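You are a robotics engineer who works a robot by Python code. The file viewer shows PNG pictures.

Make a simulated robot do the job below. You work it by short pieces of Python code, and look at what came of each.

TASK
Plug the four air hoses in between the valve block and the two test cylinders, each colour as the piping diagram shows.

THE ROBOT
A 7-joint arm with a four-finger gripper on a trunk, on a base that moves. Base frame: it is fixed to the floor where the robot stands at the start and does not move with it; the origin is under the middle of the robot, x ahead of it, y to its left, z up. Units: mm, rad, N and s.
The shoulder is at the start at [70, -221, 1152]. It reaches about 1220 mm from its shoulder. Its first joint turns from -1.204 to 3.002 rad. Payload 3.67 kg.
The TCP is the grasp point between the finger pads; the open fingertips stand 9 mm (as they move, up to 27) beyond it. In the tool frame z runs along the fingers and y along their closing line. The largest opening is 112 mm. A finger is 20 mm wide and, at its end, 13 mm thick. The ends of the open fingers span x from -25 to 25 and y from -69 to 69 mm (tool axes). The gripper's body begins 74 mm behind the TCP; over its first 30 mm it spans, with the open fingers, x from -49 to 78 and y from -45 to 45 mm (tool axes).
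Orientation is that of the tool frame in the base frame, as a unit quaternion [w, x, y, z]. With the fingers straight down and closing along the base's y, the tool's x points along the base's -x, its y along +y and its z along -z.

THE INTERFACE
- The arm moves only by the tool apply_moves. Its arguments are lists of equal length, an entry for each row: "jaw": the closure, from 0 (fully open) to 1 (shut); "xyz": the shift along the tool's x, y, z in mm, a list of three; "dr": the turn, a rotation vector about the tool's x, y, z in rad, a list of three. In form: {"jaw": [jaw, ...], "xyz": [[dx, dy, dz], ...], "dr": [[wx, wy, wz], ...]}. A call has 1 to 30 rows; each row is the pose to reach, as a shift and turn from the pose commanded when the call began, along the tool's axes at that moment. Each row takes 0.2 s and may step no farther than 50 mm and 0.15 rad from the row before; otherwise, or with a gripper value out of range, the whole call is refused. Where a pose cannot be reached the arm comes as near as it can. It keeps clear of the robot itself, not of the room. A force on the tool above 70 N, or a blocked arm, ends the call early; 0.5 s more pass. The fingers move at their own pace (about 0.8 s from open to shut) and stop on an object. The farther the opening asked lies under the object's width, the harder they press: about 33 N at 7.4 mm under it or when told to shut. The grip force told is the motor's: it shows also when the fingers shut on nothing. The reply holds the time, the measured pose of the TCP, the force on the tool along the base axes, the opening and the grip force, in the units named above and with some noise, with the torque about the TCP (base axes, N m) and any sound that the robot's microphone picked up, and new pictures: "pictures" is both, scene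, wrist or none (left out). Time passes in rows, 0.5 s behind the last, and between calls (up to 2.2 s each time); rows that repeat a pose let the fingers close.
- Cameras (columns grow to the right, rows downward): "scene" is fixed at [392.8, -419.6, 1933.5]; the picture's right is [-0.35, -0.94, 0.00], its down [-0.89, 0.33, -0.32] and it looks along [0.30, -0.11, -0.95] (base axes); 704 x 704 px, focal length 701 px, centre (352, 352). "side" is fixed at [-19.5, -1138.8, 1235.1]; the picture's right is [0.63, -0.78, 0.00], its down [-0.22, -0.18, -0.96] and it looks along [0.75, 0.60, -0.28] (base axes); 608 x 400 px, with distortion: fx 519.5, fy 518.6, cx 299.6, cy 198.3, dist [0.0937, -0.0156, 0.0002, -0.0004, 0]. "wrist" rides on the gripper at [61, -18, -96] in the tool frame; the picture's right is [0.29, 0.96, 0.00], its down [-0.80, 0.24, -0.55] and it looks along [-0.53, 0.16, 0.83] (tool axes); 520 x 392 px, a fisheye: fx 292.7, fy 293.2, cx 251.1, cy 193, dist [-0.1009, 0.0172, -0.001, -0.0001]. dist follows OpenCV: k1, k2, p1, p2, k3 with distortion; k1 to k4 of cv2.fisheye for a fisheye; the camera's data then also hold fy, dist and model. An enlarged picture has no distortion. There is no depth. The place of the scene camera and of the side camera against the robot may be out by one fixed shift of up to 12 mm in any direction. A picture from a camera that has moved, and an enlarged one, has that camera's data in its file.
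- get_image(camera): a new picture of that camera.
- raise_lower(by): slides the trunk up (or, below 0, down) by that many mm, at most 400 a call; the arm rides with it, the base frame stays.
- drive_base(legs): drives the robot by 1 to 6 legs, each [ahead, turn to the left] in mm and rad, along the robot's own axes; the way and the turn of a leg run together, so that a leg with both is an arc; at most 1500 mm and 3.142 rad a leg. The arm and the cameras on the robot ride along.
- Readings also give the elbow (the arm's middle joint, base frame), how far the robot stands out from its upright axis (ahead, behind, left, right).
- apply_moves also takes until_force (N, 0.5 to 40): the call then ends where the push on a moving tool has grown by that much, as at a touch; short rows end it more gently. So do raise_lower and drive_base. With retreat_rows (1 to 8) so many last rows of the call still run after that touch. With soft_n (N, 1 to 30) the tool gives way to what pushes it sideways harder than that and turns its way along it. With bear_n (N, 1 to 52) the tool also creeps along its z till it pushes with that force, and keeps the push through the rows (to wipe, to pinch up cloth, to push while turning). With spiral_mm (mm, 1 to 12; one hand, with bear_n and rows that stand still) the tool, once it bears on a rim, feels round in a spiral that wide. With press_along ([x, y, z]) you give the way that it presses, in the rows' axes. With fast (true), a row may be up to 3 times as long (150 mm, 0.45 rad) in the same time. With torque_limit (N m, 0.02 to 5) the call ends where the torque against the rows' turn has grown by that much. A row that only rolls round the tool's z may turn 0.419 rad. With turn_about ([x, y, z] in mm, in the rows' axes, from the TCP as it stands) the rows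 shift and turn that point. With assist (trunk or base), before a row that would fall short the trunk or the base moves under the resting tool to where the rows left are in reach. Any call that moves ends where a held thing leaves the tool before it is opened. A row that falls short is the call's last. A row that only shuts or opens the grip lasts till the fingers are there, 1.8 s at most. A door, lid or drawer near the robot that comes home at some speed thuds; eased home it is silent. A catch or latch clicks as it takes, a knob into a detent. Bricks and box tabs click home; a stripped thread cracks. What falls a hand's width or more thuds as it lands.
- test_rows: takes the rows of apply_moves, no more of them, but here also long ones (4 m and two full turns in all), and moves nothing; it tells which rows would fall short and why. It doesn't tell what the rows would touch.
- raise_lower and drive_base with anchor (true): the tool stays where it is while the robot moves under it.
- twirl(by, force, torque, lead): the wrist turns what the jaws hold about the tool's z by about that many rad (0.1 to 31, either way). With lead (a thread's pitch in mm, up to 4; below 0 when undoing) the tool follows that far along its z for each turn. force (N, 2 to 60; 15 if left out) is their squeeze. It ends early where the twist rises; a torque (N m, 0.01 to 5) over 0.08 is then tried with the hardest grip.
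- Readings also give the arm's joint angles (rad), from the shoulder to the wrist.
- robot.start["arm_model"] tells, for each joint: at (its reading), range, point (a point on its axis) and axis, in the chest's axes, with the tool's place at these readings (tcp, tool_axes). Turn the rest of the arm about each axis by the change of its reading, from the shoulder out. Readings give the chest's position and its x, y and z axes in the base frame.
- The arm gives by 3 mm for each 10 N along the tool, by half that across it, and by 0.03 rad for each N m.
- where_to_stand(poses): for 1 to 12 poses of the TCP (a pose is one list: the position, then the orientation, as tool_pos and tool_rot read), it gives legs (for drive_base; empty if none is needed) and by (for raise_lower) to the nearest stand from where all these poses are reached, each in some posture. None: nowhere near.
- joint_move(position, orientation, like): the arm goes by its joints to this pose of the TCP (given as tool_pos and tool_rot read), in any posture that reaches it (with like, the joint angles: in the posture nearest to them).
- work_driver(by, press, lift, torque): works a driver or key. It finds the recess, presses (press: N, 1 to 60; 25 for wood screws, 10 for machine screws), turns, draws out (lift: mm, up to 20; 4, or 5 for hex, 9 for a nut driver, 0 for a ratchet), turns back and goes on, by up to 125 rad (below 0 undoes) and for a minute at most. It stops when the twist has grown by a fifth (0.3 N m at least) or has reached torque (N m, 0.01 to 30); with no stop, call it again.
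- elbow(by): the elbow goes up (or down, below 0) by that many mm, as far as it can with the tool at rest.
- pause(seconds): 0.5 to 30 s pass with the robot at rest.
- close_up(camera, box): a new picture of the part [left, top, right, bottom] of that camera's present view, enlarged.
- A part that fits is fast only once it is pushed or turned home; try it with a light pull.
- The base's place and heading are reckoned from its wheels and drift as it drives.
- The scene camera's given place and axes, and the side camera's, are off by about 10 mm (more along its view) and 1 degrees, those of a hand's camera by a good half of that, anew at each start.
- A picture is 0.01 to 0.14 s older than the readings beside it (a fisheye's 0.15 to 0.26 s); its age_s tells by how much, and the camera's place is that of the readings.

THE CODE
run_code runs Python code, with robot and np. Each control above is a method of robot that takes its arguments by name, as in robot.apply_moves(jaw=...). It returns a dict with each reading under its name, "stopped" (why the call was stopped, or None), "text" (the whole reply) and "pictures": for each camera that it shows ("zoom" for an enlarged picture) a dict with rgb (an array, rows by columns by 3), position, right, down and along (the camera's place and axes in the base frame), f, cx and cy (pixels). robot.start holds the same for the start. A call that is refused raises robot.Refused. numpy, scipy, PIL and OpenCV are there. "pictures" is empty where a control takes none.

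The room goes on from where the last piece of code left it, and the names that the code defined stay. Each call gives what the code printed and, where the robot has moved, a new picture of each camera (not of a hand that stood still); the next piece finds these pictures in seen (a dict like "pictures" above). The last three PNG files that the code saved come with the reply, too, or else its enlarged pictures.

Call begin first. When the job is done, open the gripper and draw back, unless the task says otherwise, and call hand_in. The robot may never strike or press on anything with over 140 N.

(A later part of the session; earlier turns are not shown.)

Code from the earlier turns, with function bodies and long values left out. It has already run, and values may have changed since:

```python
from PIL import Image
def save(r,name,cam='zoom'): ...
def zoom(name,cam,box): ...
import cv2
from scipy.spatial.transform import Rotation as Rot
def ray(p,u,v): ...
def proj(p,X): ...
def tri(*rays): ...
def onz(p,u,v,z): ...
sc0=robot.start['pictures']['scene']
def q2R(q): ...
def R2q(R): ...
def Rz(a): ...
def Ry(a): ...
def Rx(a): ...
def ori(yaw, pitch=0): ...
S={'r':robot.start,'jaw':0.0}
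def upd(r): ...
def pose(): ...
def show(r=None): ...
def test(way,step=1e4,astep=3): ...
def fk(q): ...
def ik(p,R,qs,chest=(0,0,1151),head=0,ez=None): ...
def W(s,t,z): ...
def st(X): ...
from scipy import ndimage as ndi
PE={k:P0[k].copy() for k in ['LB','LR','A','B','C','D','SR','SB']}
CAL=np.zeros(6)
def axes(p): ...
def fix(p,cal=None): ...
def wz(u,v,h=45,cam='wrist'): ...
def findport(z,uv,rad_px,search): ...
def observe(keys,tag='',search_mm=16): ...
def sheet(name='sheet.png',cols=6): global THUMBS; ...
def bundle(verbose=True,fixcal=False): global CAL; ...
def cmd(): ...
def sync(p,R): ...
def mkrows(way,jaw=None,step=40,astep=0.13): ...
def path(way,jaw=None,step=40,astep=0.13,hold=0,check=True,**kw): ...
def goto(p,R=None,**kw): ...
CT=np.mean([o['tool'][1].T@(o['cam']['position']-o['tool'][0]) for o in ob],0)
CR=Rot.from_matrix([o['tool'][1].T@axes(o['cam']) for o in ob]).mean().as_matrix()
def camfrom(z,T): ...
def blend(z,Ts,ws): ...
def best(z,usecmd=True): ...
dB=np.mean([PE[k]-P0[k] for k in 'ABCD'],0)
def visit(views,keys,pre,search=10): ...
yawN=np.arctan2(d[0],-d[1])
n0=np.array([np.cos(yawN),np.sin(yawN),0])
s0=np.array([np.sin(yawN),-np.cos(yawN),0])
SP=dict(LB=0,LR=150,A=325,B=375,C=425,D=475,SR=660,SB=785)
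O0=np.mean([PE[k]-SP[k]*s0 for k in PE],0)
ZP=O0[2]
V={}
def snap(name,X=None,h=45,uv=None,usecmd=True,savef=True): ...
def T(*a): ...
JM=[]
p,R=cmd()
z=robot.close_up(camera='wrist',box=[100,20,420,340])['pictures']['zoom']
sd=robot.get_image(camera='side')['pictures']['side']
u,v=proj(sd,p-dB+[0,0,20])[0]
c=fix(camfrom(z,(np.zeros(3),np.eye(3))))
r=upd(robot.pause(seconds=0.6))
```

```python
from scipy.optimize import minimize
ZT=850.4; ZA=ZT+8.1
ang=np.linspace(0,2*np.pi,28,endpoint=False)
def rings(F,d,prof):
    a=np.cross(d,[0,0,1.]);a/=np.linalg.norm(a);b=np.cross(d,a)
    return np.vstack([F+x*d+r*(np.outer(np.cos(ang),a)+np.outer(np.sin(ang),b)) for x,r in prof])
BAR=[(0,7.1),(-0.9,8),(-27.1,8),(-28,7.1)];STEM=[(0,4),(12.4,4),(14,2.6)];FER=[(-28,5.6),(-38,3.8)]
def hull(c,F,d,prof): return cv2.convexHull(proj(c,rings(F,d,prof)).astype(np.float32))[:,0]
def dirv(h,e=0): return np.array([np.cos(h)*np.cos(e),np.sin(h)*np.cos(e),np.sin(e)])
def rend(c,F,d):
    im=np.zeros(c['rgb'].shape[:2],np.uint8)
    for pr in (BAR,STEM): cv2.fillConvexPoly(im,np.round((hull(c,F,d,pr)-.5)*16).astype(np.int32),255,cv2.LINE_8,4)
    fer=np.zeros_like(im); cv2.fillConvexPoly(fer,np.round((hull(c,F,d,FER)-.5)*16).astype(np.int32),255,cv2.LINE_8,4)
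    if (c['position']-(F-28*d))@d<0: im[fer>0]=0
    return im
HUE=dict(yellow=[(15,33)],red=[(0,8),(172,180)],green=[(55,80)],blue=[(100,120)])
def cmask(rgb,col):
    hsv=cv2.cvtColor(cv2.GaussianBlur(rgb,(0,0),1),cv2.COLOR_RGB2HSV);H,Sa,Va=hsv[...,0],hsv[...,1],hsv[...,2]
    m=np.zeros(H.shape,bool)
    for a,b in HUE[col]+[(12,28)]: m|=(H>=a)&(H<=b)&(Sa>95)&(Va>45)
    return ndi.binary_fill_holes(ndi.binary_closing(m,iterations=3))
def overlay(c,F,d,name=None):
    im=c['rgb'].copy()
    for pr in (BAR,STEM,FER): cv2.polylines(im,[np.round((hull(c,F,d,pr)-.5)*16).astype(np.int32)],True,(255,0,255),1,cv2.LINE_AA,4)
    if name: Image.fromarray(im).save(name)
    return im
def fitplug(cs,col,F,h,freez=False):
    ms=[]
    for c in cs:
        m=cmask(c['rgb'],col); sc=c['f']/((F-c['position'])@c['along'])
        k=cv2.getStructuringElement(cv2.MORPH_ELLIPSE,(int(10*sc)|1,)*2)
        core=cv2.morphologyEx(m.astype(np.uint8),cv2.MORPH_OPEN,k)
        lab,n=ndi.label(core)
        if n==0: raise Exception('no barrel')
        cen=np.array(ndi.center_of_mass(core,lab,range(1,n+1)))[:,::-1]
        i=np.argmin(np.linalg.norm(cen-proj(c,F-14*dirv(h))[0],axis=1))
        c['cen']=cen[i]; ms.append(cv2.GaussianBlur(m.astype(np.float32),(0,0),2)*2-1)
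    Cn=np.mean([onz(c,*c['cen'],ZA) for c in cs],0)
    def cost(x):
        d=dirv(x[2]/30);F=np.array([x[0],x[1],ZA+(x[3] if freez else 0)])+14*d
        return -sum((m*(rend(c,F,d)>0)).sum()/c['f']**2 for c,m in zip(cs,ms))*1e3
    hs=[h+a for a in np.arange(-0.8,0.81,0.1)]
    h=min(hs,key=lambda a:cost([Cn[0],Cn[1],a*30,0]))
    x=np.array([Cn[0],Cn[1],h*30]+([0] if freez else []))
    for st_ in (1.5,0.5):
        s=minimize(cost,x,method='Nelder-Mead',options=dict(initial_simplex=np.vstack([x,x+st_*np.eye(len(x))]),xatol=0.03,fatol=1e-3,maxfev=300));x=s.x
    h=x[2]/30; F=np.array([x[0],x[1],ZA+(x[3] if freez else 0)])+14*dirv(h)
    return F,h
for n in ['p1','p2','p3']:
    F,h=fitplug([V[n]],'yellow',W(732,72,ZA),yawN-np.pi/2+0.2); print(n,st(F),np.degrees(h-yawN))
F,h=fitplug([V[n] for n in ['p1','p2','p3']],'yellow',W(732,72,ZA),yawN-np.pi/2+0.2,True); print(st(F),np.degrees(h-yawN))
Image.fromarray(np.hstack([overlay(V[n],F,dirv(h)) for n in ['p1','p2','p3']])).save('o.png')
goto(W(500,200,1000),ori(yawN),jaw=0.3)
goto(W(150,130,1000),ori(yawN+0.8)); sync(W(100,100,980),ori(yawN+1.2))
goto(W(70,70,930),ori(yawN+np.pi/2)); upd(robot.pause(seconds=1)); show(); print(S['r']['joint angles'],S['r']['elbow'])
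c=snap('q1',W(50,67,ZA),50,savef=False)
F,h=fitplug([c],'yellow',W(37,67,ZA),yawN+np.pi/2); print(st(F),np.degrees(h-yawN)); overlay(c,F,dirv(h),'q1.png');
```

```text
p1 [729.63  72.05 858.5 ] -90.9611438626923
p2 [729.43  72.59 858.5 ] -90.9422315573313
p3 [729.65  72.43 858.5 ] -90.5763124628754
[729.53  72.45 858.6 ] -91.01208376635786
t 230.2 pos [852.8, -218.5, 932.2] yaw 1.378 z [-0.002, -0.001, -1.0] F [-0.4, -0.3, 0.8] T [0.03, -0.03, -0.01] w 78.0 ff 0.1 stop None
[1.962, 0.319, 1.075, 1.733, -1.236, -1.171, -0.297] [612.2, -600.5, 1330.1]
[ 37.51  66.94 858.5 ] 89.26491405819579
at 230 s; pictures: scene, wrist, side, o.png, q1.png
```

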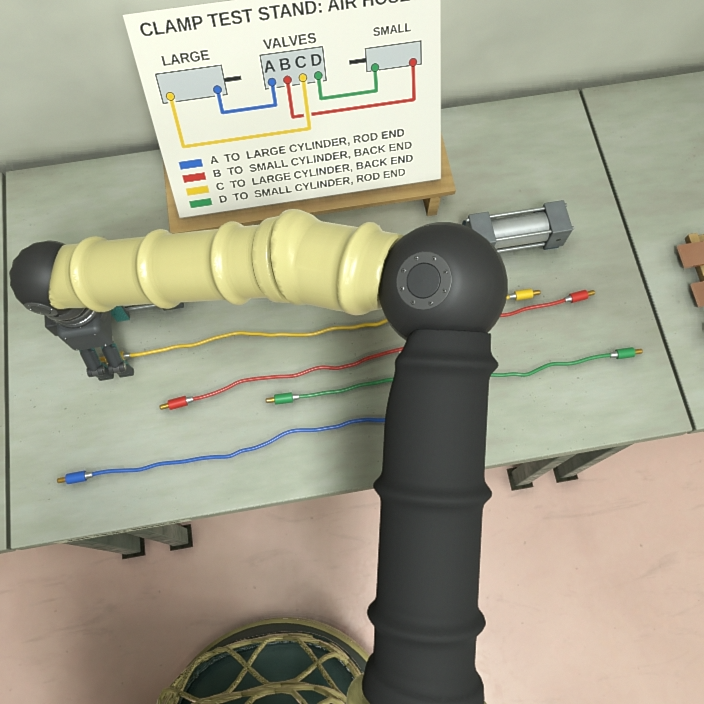

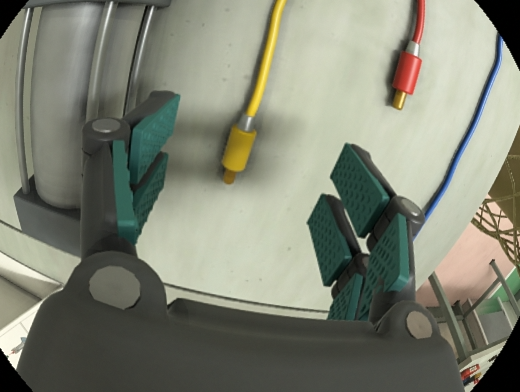

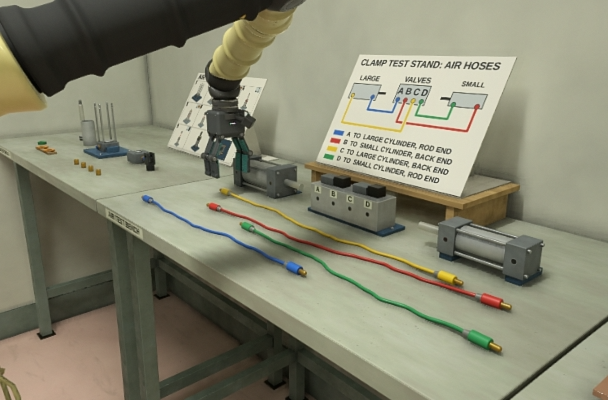

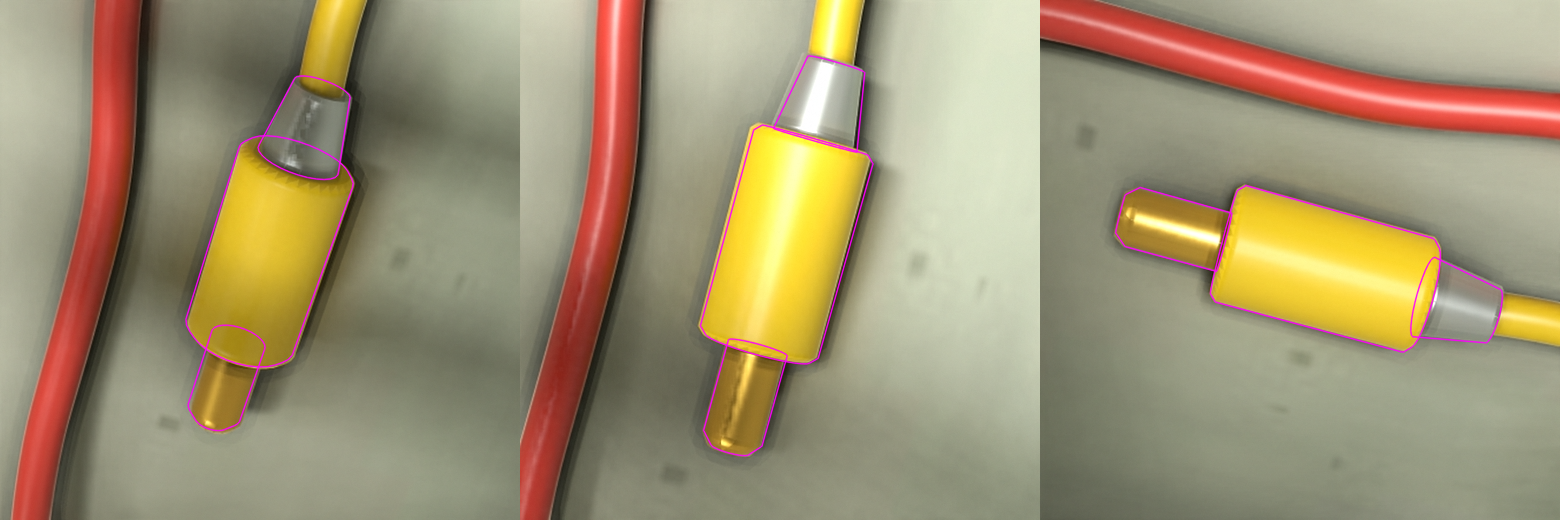

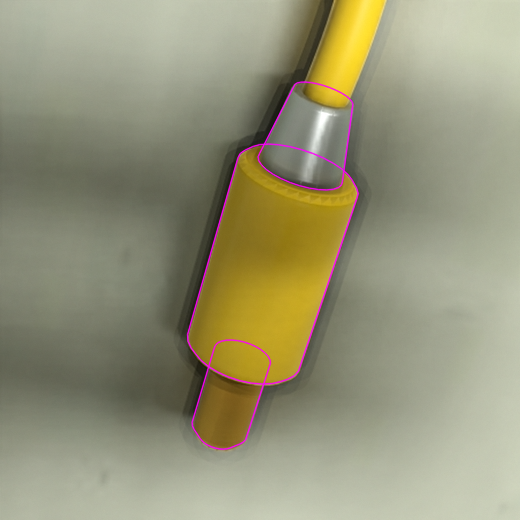

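```python
GX=31.0; ZG=879.0
def graspose(F,h,z=ZG):
    p=F-GX*dirv(h); p[2]=z; return p,ori(h)
def toolcam(z):
    c=fix(camfrom(z,(np.zeros(3),np.eye(3)))); c['rgb']=z['rgb']; return c
def intool(X,T=None):
    p,R=T or cmd(); return R.T@(np.array(X)-p)
def bestpose(c):
    # tool pose that goes with a calibrated camera
    M=axes(c)@Rot.from_rotvec(CAL[3:]).as_matrix().T
    R=M@CR.T; return c['position']-M@CAL[:3]-R@CT,R
p,R=graspose(F,h,910)
goto(p,R,jaw=0.62,hold=2); upd(robot.pause(seconds=0.8))
c2=snap('q2',F-12*dirv(h),55,savef=False)
F2,h2=fitplug([c2],'yellow',F,h); print(st(F2),np.degrees(h2-yawN),intool(F2,bestpose(c2)))
F=(F+F2)/2;h=(h+h2)/2
p,R=graspose(F,h)
r=goto(p,R,step=6,until_force=6); upd(robot.pause(seconds=0.8)); show()
c3=snap('q3',F-12*dirv(h),65,savef=False)
F3,h3=fitplug([c3],'yellow',F,h); print(st(F3),np.degrees(h3-yawN),intool(F3,bestpose(c3)),bestpose(c3)[0]); overlay(c3,F3,dirv(h3),'q3.png');
```

```text
[ 37.42  66.2  858.5 ] 89.2132793663844 [-30.71  -0.95  53.18]
t 234.9 pos [857.4, -220.3, 880.0] yaw 1.371 z [0.0, 0.0, -1.0] F [0.8, -0.6, 1.0] T [0.02, 0.03, 0.01] w 42.7 ff 0.1 stop None
[ 37.1   66.62 858.5 ] 89.08647528550966 [-31.16   0.89  20.92] [ 857.52 -220.55  879.4 ]
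at 235 s; pictures: scene, wrist, side, q3.png
```

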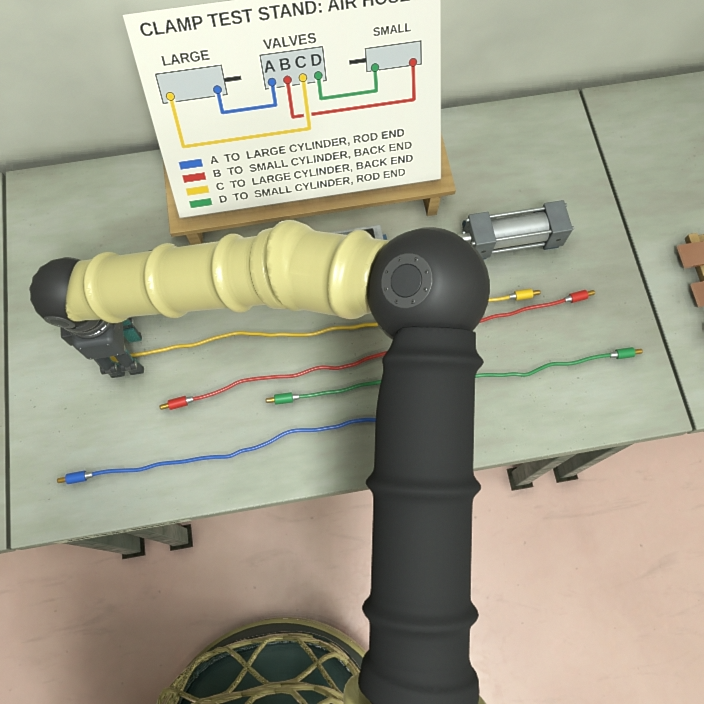

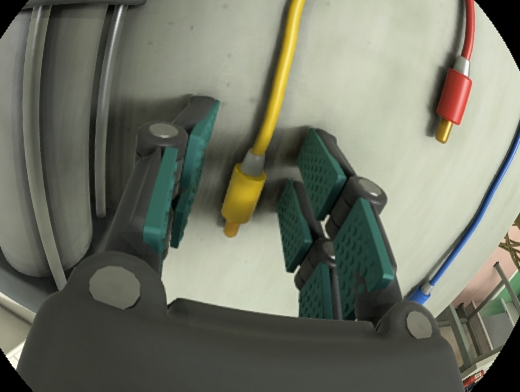

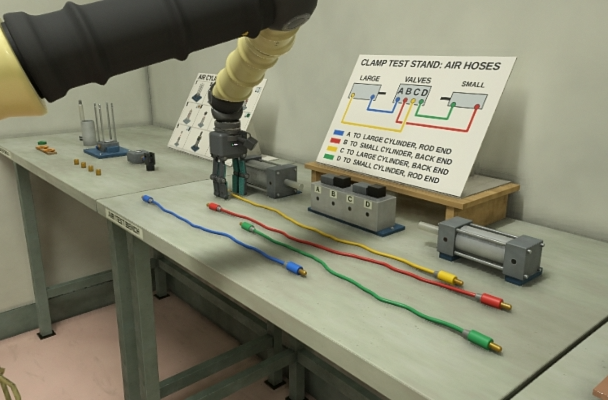

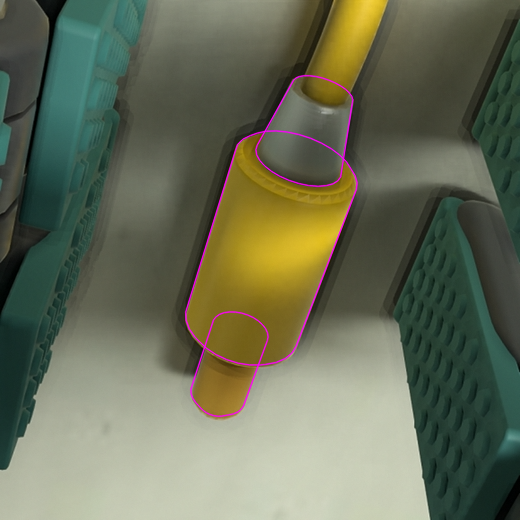

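```python
p,R=cmd()
goto(p,R,jaw=0.78,hold=1); show()
r=goto(p,R,jaw=1.0,hold=4); show()
def hand(name=None,F=(-31,0,20.7),d=(-1,0,0),h=50):
    z=wz(243,198,h); c=toolcam(z)
    im=c['rgb'].copy()
    return c
def ovt(c,F,d):
    return overlay(c,np.array(F,float),np.array(d,float))
h0=hand()
goto(p+[0,0,32],R,step=10); upd(robot.pause(seconds=0.8)); show()
h1=hand()
Image.fromarray(np.hstack([ovt(h0,(-31.1,0,20.9),(-1,0,0)),ovt(h1,(-31.1,0,20.9),(-1,0,0))])).save('o.png')
```

```text
t 235.8 pos [857.5, -220.6, 879.7] yaw 1.371 z [0.0, 0.0, -1.0] F [0.5, 0.2, -0.5] T [0.02, 0.02, 0.01] w 24.6 ff 0.0 stop None
t 237.2 pos [856.2, -221.5, 879.1] yaw 1.371 z [0.0, 0.0, -1.0] F [0.4, 0.2, 0.1] T [-0.01, 0.02, 0.02] w 16.1 ff 32.7 stop None
t 239.4 pos [857.2, -220.6, 911.2] yaw 1.371 z [0.0, 0.0, -1.0] F [-0.6, 0.6, 0.4] T [0.0, 0.04, 0.01] w 16.1 ff 32.9 stop None
at 239 s; pictures: scene, wrist, side, o.png
```

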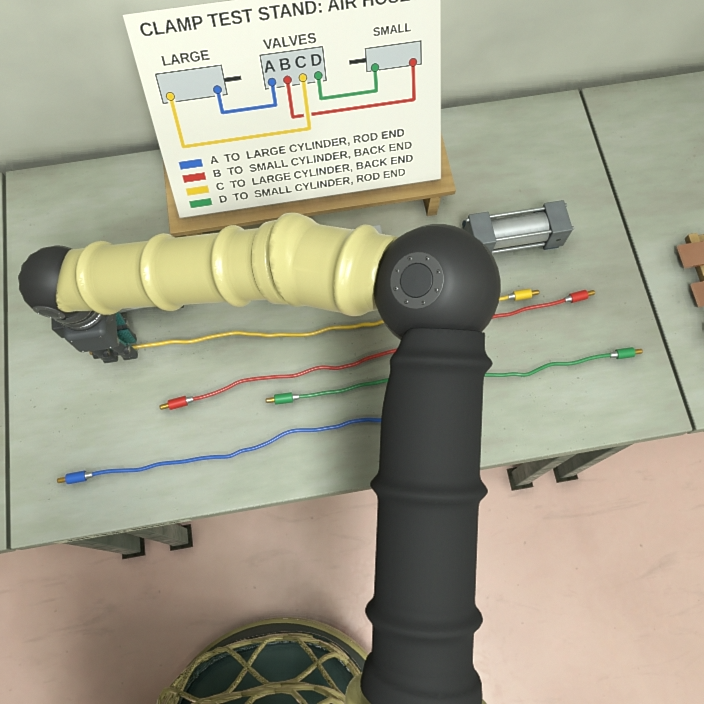

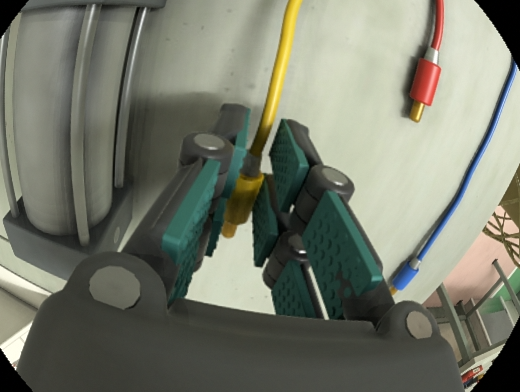

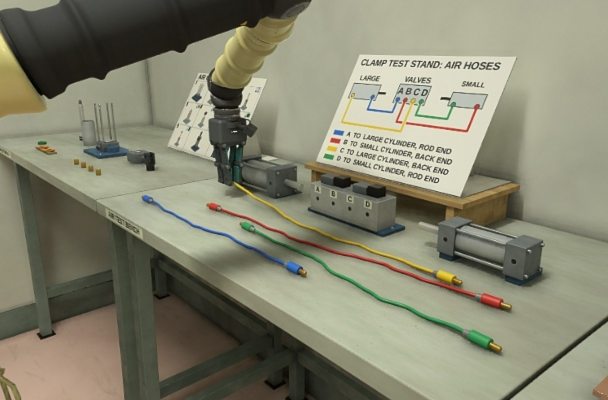

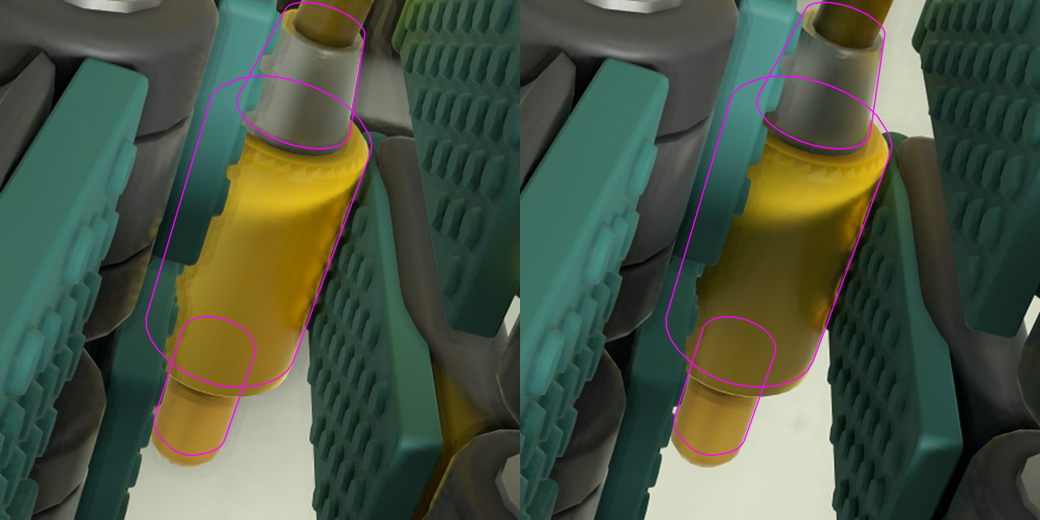

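```python
def fithand(c,col,F0,sig=(0.7,0.5,0.7)):
    m=cmask(c['rgb'],col); mm=cv2.GaussianBlur(m.astype(np.float32),(0,0),2)*2-1
    # leave out what the left fingers hide
    pts=proj(c,[(25,-8.5,-15),(5,-8.5,-25)])
    hsv=cv2.cvtColor(c['rgb'],cv2.COLOR_RGB2HSV); teal=(hsv[...,0]>78)&(hsv[...,0]<100)&(hsv[...,1]>60)
    left=np.zeros(m.shape,np.uint8); a,b=proj(c,[(30,-2,20),(-70,-2,20)])
    cv2.fillConvexPoly(left,np.array([a,b,b-[900,0],a-[900,0]]).astype(np.int32),1)
    mm[ndi.binary_dilation(teal,iterations=4)&(left>0)]=0
    F0=np.array(F0,float)
    def cost(x):
        d=np.array([-1,x[3]/30,x[4]/30]);d/=np.linalg.norm(d)
        return -(mm*(rend(c,x[:3],d)>0)).sum()/100+(((x[:3]-F0)/sig)**2).sum()*0.5+(x[3]/0.5)**2*.5+(x[4]/0.5)**2*.5
    x=np.r_[F0,0,0]
    for st_ in (1.0,0.4):
        s=minimize(cost,x,method='Nelder-Mead',options=dict(initial_simplex=np.vstack([x,x+st_*np.eye(5)]),xatol=0.03,fatol=1e-2,maxfev=400));x=s.x
    d=np.array([-1,x[3]/30,x[4]/30]);d/=np.linalg.norm(d)
    return x[:3],d
FH,DH=fithand(h1,'yellow',(-31.1,0,20.8)); print(FH,DH)
PT_={k:0.5*(W(SP[k],0,ZP)+PE[k]) for k in PE}
def inspose(k,gap,FH,DH):
    R=ori(yawN); tip=FH+14*DH
    return PT_[k]-gap*n0-R@tip,R
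p,R=inspose('LB',6,FH,DH); print(st(p))
path([(W(20,85,915),ori(yawN+0.9)),(W(0,75,913),ori(yawN))],step=15,astep=0.1)
goto(p,R,step=6); upd(robot.pause(seconds=0.8)); show()
def portview(k,col,FH,name='o.png'):
    z=wz(232,228,40); c=toolcam(z); cw=fix(best(z)); cw['rgb']=z['rgb']
    im=overlay(c,FH[0],FH[1])
    circ=PT_[k]+4.5*(np.outer(np.cos(ang),s0)+np.outer(np.sin(ang),[0,0,1]))
    cv2.polylines(im,[np.round(proj(cw,circ)*16).astype(np.int32)],True,(0,255,255),1,cv2.LINE_AA,4)
    Image.fromarray(np.hstack([z['rgb'],im])).save(name); return z,c,cw
h2=hand(); FH,DH=fithand(h2,'yellow',(-31.1,0,20.8)); print(FH,DH)
z,c,cw=portview('LB','yellow',(FH,DH))
```

```text
[-31.44  -0.34  20.03] [-1.   -0.   -0.01]
[ -0.47  51.53 911.36]
t 245.1 pos [884.6, -156.1, 912.2] yaw -0.192 z [-0.0, -0.002, -1.0] F [-0.2, -0.7, 0.1] T [-0.03, 0.03, 0.02] w 16.1 ff 32.9 stop None
[-31.71  -0.26  20.16] [-1.    0.   -0.02]
at 245 s; pictures: scene, wrist, side, o.png
```

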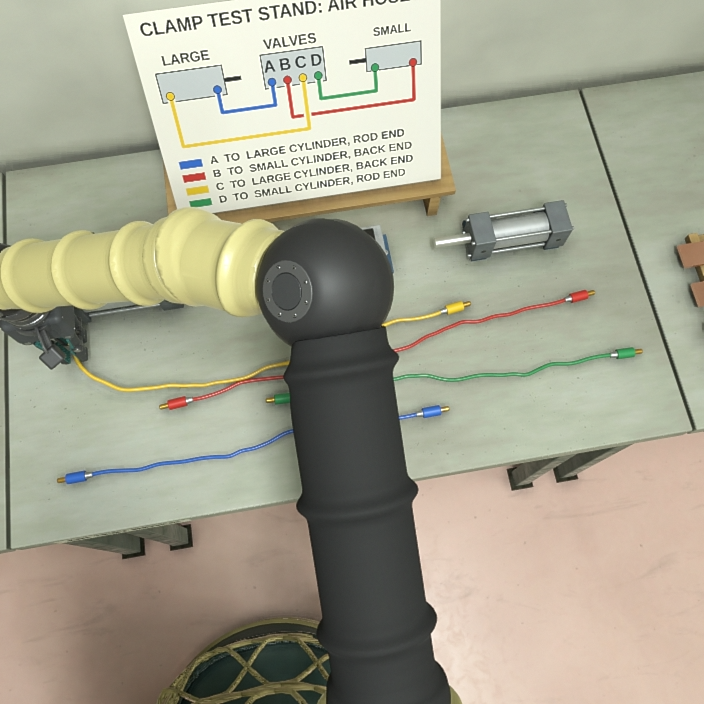

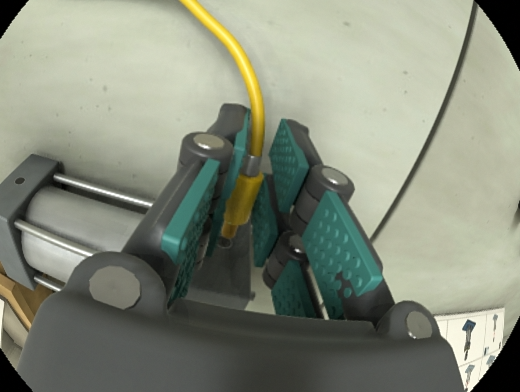

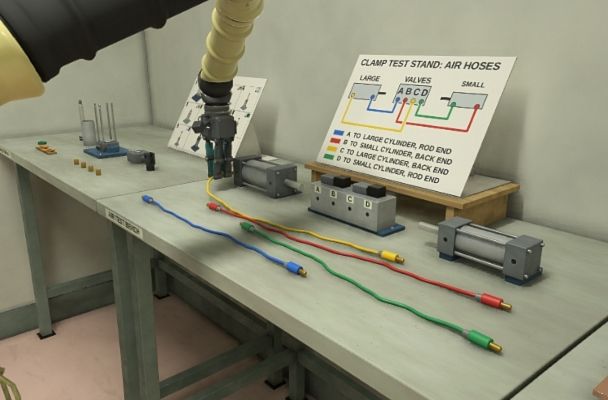

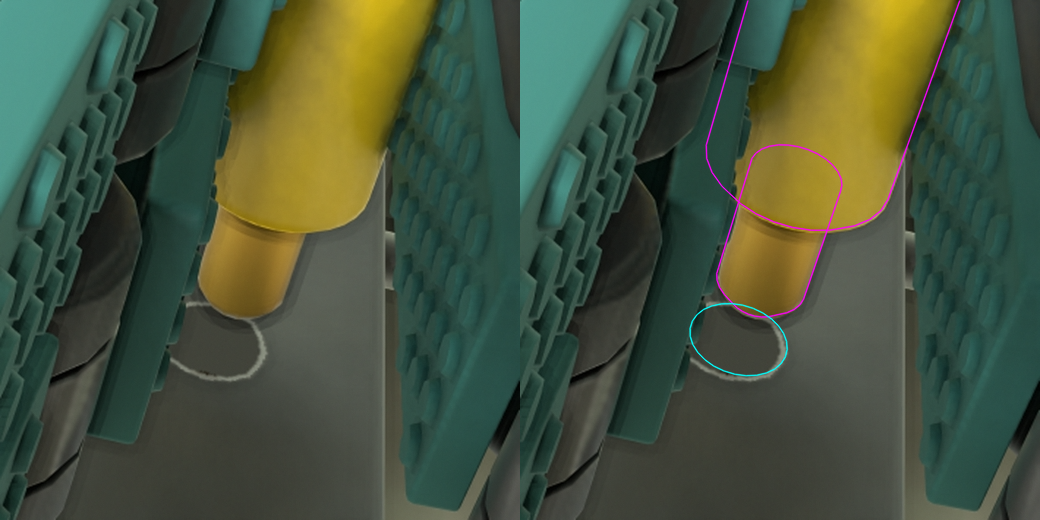

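```python
def portintool(c,cw,k,uv):
    Tb=bestpose(cw); e=intool(PT_[k],Tb); o,d=ray(c,*uv); return o+d*(e[0]-o[0])/d[0],e
X,e=portintool(c,cw,'LB',(214,341)); tip=FH+14*DH; print('seen',X,'pred',e,'tip',tip)
p,R=cmd(); dl=X-tip; dl[0]=0; dl[2]=0.5*(dl[2]+e[2]-tip[2]); print(dl)
p=p+R@dl
goto(p+2*n0,R,step=2); upd(robot.pause(seconds=0.5)); show()
p1=p+(6+14+3)*n0
r=goto(p1,R,step=1,until_force=8); print(r['text']); print(st(pose()[0]))
z,c,cw=portview('LB','yellow',(FH,DH))
```

```text
seen [-51.32  -0.91  19.75] pred [-51.32  -0.54  20.2 ] tip [-45.71  -0.21  19.9 ]
[ 0.   -0.71  0.07]
t 246.4 pos [885.3, -156.5, 909.9] yaw -0.192 z [-0.0, -0.002, -1.0] F [0.3, -0.5, -0.3] T [0.03, 0.0, 0.04] w 16.1 ff 32.5 stop None
STOP/RESYNC: stopped in row 19: the force on the tool changed by as much as was asked; the commanded pose now lies on the row's line, as far along as the tool got []
time: 250.6
tool_pos: [898.4, -159.0, 910.2]
tool_rot: [-0.004, 0.094, 0.996, 0.0]
contact_force: [-1.0, 0.8, 0.9]
ft_torque: [0.04, -0.03, 0.02]
gripper_width: 16.1
finger_force: 33.0
joint angles: [2.009, 0.11, 0.93, 1.546, -1.04, -1.058, 1.164]
elbow: [636.8, -497.3, 1352.3]
joints allow a turn about the tool's z of: [2.269, -4.189]
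trunk travel left (down, up): [-602.0, 238.0]
robot x, y, heading: [138.0, -157.6, -0.169]
stands out: [815.0, 280.0, 300.0, 336.0]
chest position: [136.1, -157.3, 1152.4]
chest axes: [[0.9858, -0.1681, -0.0001], [0.1681, 0.9858, 0.0002], [0.0001, -0.0002, 1.0]]
stopped in row 19: the force on the tool changed by as much as was asked; the commanded pose now lies on the row's line, as far along as the tool got
[  0.09  37.58 910.2 ]
at 251 s; pictures: scene, wrist, side, o.png
```

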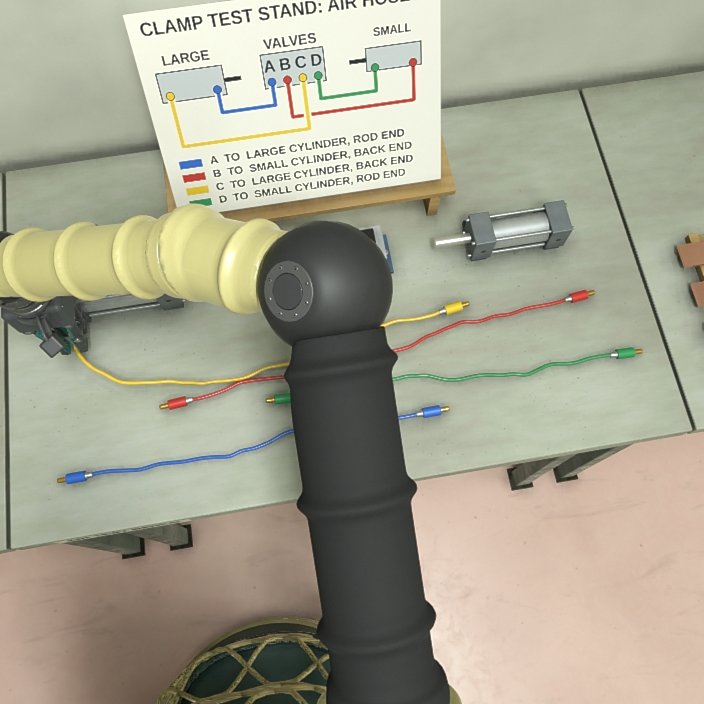

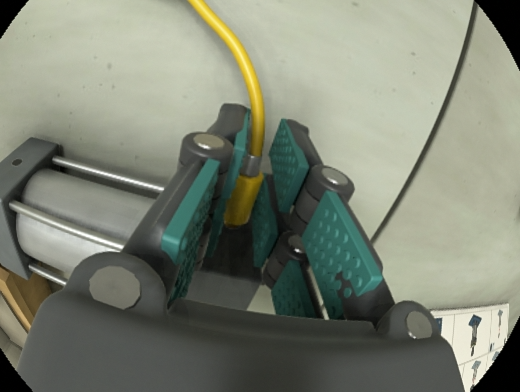

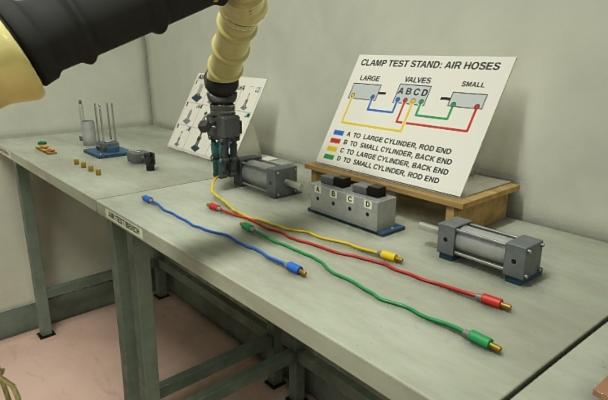

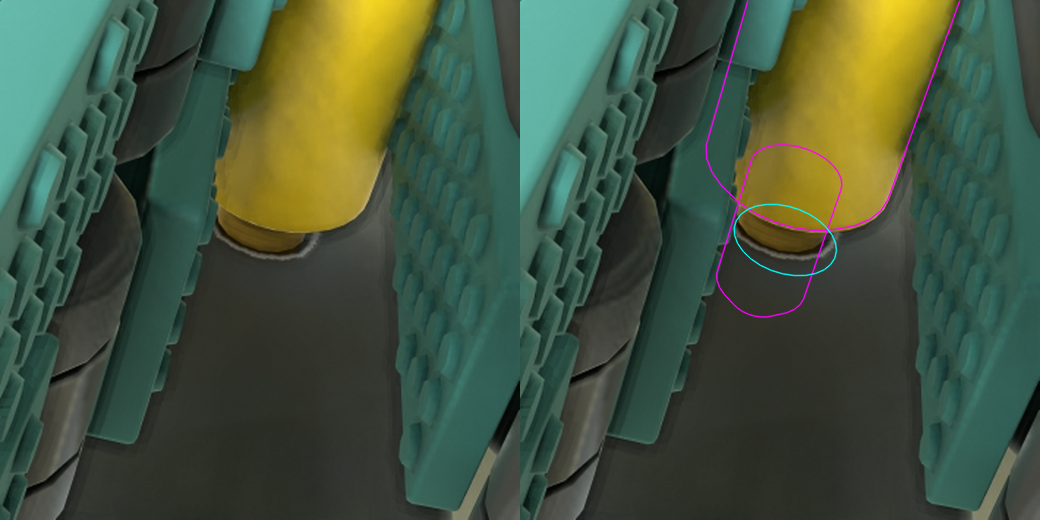

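```python
def rel(dt,**kw):
    # move along the port axis by dt from the present commanded pose
    p,R=cmd(); return goto(p+dt*n0,R,check=False,**kw)
def fline():
    r=S['r']; Fv=np.array(r['contact_force']); print('t %.1f'%r['time'],'st',st(r['tool_pos']),'cmd',st(cmd()[0]),'F(push,s,z) %.1f %.1f %.1f'%(-Fv@n0,Fv@s0,Fv[2]),'w',r['gripper_width'],[k for k in r if k not in robot.start])
for i in range(7):
    r=rel(1.2,step=1.2,hold=2); fline()
    if -np.array(r['contact_force'])@n0>24: break
print(r['text'])
z,c,cw=portview('LB','yellow',(FH,DH))
```

```text
t 251.2 st [  0.11  37.68 910.  ] cmd [  0.09  36.38 910.2 ] F(push,s,z) 1.7 -0.1 -2.6 w 16.1 ['mean force', "joints allow a turn about the tool's z of"]
t 251.9 st [  0.19  37.56 910.1 ] cmd [  0.09  35.18 910.2 ] F(push,s,z) 6.3 -0.5 -1.7 w 16.1 ['mean force', "joints allow a turn about the tool's z of"]
t 252.6 st [ -0.56  35.26 910.5 ] cmd [  0.09  33.98 910.2 ] F(push,s,z) 10.7 0.5 -1.4 w 16.1 ['mean force', "joints allow a turn about the tool's z of"]
t 253.3 st [ -0.38  35.13 910.5 ] cmd [  0.09  32.78 910.2 ] F(push,s,z) 10.7 0.0 -0.8 w 16.1 ['mean force', "joints allow a turn about the tool's z of"]
t 254.0 st [ -1.63  33.43 911.6 ] cmd [  0.09  31.58 910.2 ] F(push,s,z) 12.7 0.3 -0.4 w 16.1 ['mean force', "joints allow a turn about the tool's z of"]
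t 254.7 st [ -0.07  33.03 910.7 ] cmd [  0.09  30.38 910.2 ] F(push,s,z) 10.3 0.5 -1.1 w 16.1 ['mean force', "joints allow a turn about the tool's z of"]
>> heard: snap
t 255.4 st [ -0.29  30.83 911.8 ] cmd [  0.09  29.18 910.2 ] F(push,s,z) 10.3 0.6 -0.7 w 16.1 ['mean force', "joints allow a turn about the tool's z of", 'heard']
time: 255.4
tool_pos: [905.1, -159.9, 911.8]
tool_rot: [-0.004, 0.094, 0.996, -0.001]
contact_force: [-10.2, 1.4, -0.7]
mean force: [-9.74, 1.59, -0.58]
ft_torque: [0.03, 0.24, 0.0]
gripper_width: 16.1
finger_force: 32.7
joint angles: [2.005, 0.105, 0.927, 1.529, -1.035, -1.065, 1.15]
elbow: [638.5, -493.4, 1352.6]
joints allow a turn about the tool's z of: [2.443, -4.189]
trunk travel left (down, up): [-602.0, 238.0]
robot x, y, heading: [137.9, -157.6, -0.169]
stands out: [821.0, 280.0, 300.0, 334.0]
chest position: [137.3, -157.1, 1152.2]
chest axes: [[0.9858, -0.168, 0.0004], [0.168, 0.9858, 0.0002], [-0.0004, -0.0001, 1.0]]
heard: snap
at 255 s; pictures: scene, wrist, side, o.png
```

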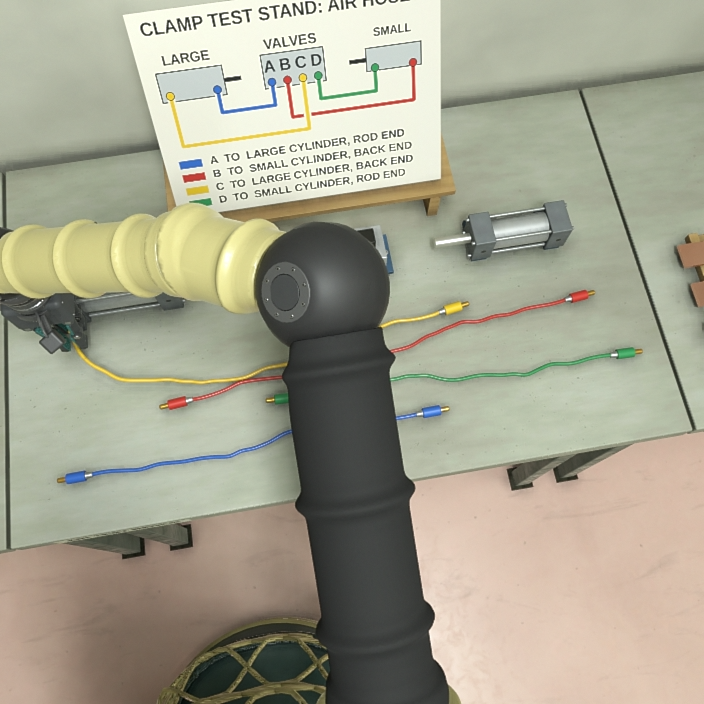

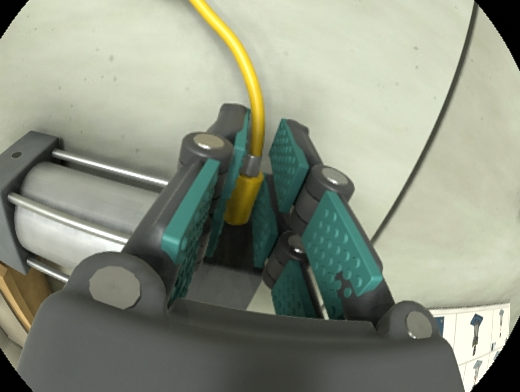

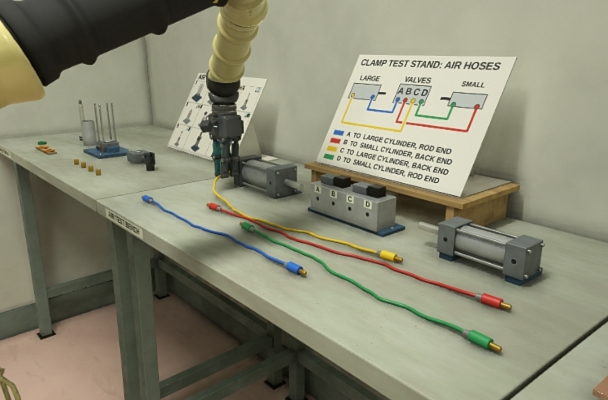

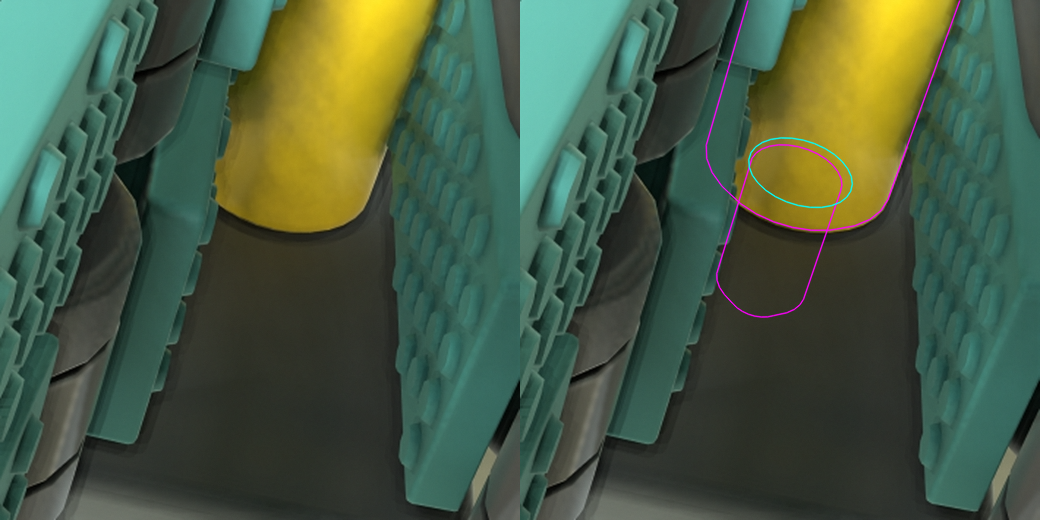

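```python
for i in range(2):
    r=rel(0.9,step=1.2,hold=2); fline()
    if -np.array(r['contact_force'])@n0>17: break
for i in range(7):
    r=rel(-1.0,step=1.2,hold=2); fline()
    if -np.array(r['contact_force'])@n0<-5: break
```

```text
t 256.1 st [ -0.14  30.6  911.8 ] cmd [  0.09  28.28 910.2 ] F(push,s,z) 10.8 -1.0 -0.7 w 16.1 ['mean force', "joints allow a turn about the tool's z of"]
t 256.8 st [ -0.25  30.52 911.8 ] cmd [  0.09  27.38 910.2 ] F(push,s,z) 13.6 0.2 0.3 w 16.1 ['mean force', "joints allow a turn about the tool's z of"]
t 257.5 st [ -0.25  30.52 911.8 ] cmd [  0.09  28.38 910.2 ] F(push,s,z) 11.0 -1.0 -0.7 w 16.1 ['mean force', "joints allow a turn about the tool's z of"]
t 258.2 st [ -0.25  30.52 911.7 ] cmd [  0.09  29.38 910.2 ] F(push,s,z) 7.9 -1.5 -0.7 w 16.1 ['mean force', "joints allow a turn about the tool's z of"]
t 258.9 st [ -0.23  30.62 911.7 ] cmd [  0.09  30.38 910.2 ] F(push,s,z) 6.1 -0.6 -1.2 w 16.1 ['mean force', "joints allow a turn about the tool's z of"]
t 259.6 st [ -0.23  30.62 911.6 ] cmd [  0.09  31.38 910.2 ] F(push,s,z) 2.4 -1.2 0.3 w 16.1 ['mean force', "joints allow a turn about the tool's z of"]
t 260.3 st [ -0.12  30.69 911.5 ] cmd [  0.09  32.38 910.2 ] F(push,s,z) 0.4 -2.9 -2.8 w 16.1 ['mean force', "joints allow a turn about the tool's z of"]
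t 261.0 st [ -0.12  30.69 911.5 ] cmd [  0.09  33.38 910.2 ] F(push,s,z) -0.5 -3.3 -2.0 w 16.1 ['mean force', "joints allow a turn about the tool's z of"]
t 261.7 st [ -0.12  30.69 911.5 ] cmd [  0.09  34.38 910.2 ] F(push,s,z) -2.5 -3.9 -2.4 w 16.1 ['mean force', "joints allow a turn about the tool's z of"]
at 262 s; pictures: scene, wrist, side
```

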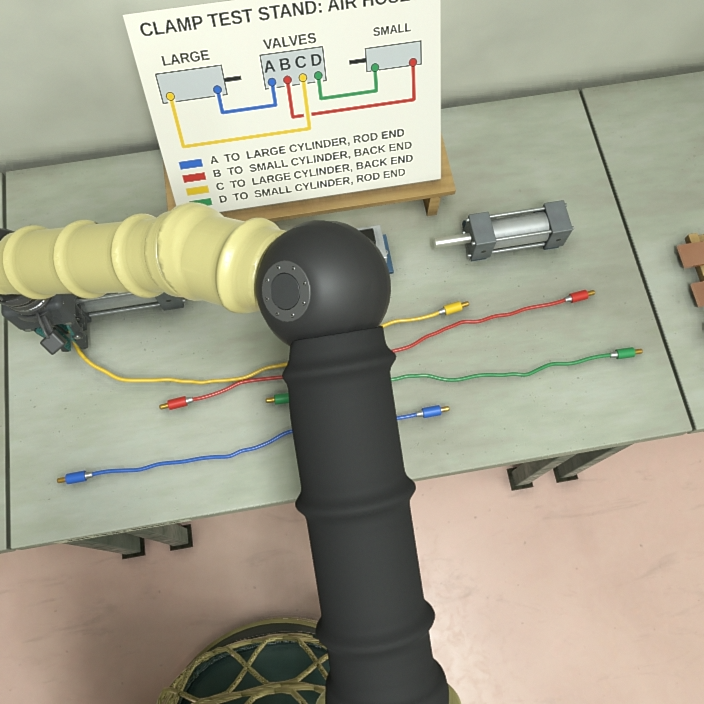

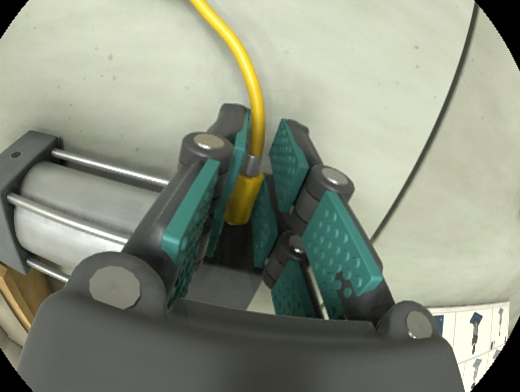

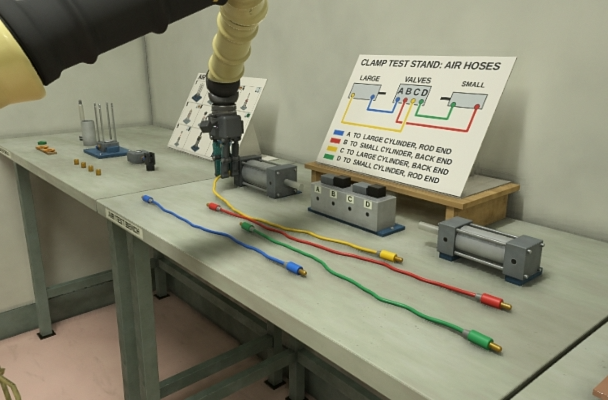

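```python
def fline():
    r=S['r']; Fv=np.array(r.get('mean force',r['contact_force'])); print('st',st(r['tool_pos']),'cmd t %.1f'%st(cmd()[0])[1],'F(push,s,z) %.1f %.1f %.1f'%(-Fv@n0,Fv@s0,Fv[2]),'w',r['gripper_width'],r.get('heard',''))
    return -Fv@n0
for i in range(2):
    r=rel(-0.9,step=1.2,hold=2)
    if fline()<-5.5: break
z,c,cw=portview('LB','yellow',(FH,DH),'o1.png')
p,R=cmd(); p=p+(st(p)[1]-31.5)*n0
goto(p,R,step=1.5,hold=2); fline()
goto(p,R,jaw=0.70,hold=3); fline()
goto(p+[0,0,45]-4*n0,R,step=8); show()
sync(W(0,90,990),ori(yawN))
goto(W(0,90,940),ori(yawN,0.0),jaw=0.3); upd(robot.pause(seconds=0.6))
snap('k1',PT_['LB']-15*n0,50);
```

```text
st [ -0.2   30.81 911.4 ] cmd t 35.3 F(push,s,z) -8.2 -3.9 -2.2 w 16.1 
st [ -0.12  30.69 911.6 ] cmd t 31.5 F(push,s,z) 2.2 -4.1 -1.8 w 16.1 
st [  0.04  30.46 911.3 ] cmd t 31.5 F(push,s,z) -0.1 -0.4 0.2 w 33.0 
t 267.2 pos [901.9, -160.5, 957.4] yaw -0.194 z [-0.006, 0.005, -1.0] F [-0.9, -1.0, 0.0] T [0.0, -0.03, -0.02] w 33.6 ff 0.2 stop None
at 270 s; pictures: scene, wrist, side, o1.png, k1.png
```

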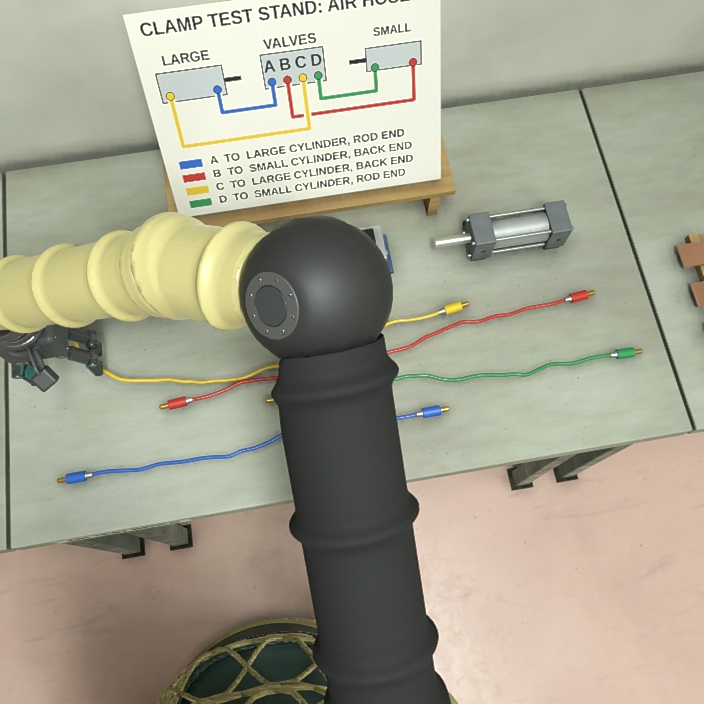

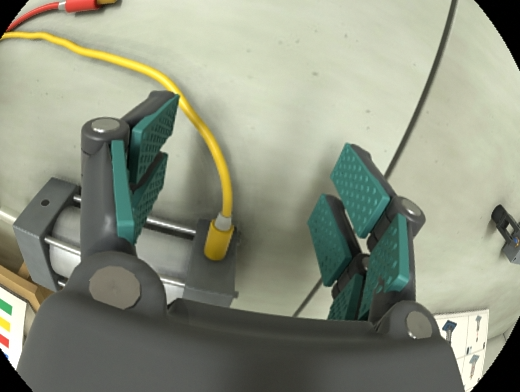

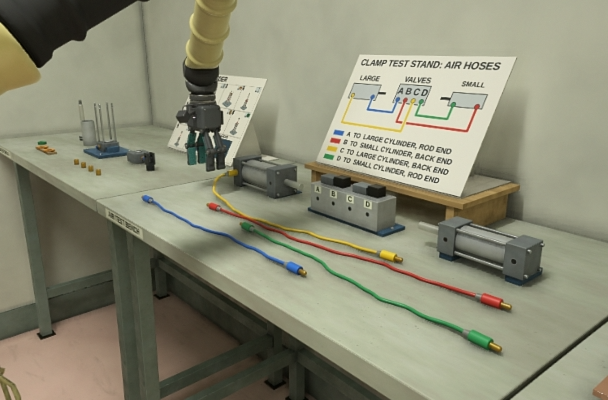

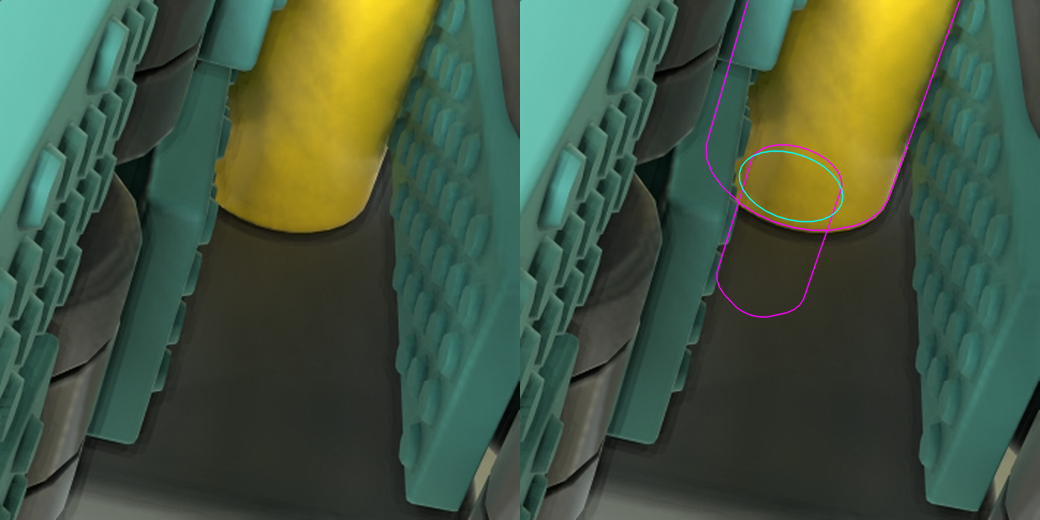

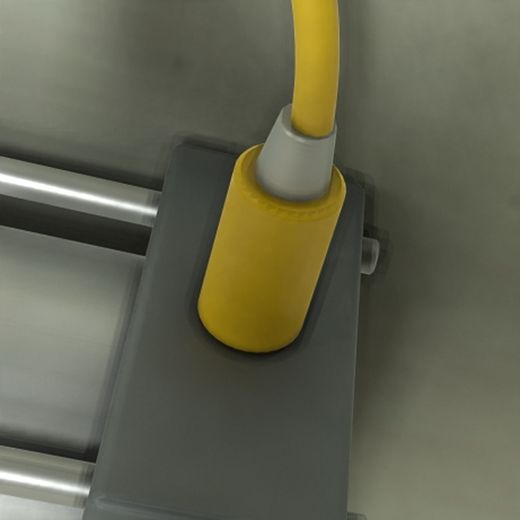

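```python
def scst(u,v,z=ZA):
    return st(onz(sc0,u,v,z-dB[2])+dB)
goto(W(0,130,1010),ori(yawN))
goto(W(760,180,1030),ori(yawN-0.5)); show(); print(S['r']['joint angles'],S['r']['elbow'])
def topview(name='top.png'):
    p=robot.get_image(camera='scene')['pictures']['scene']
    ss,tt=np.meshgrid(np.arange(-120,940,1.0),np.arange(-60,380,1.0))
    X=O0+ss[...,None]*s0-tt[...,None]*n0+[0,0,ZA-3]-dB
    uv=proj(p,X.reshape(-1,3)).reshape(ss.shape+(2,)).astype(np.float32)-0.5
    im=cv2.remap(p['rgb'],uv[...,0],uv[...,1],cv2.INTER_CUBIC)
    for s_ in range(-100,940,100): cv2.line(im,(s_+120,425),(s_+120,440),(0,0,0),1); cv2.putText(im,str(s_),(s_+105,420),0,0.45,(0,0,0),1)
    for t_ in range(0,380,100): cv2.line(im,(0,t_+60),(15,t_+60),(0,0,0),1); cv2.putText(im,str(t_),(17,t_+65),0,0.45,(0,0,0),1)
    Image.fromarray(im).save(name)
topview()
```

```text
t 276.6 pos [617.8, -867.3, 1034.6] yaw -0.688 z [-0.003, -0.001, -1.0] F [-0.3, 0.0, -1.0] T [0.06, 0.01, 0.0] w 77.8 ff 0.1 stop None
[2.962, 1.379, 0.237, 1.845, -1.381, -1.574, 0.833] [138.0, -897.5, 1246.7]
at 277 s; pictures: scene, wrist, side, top.png
```

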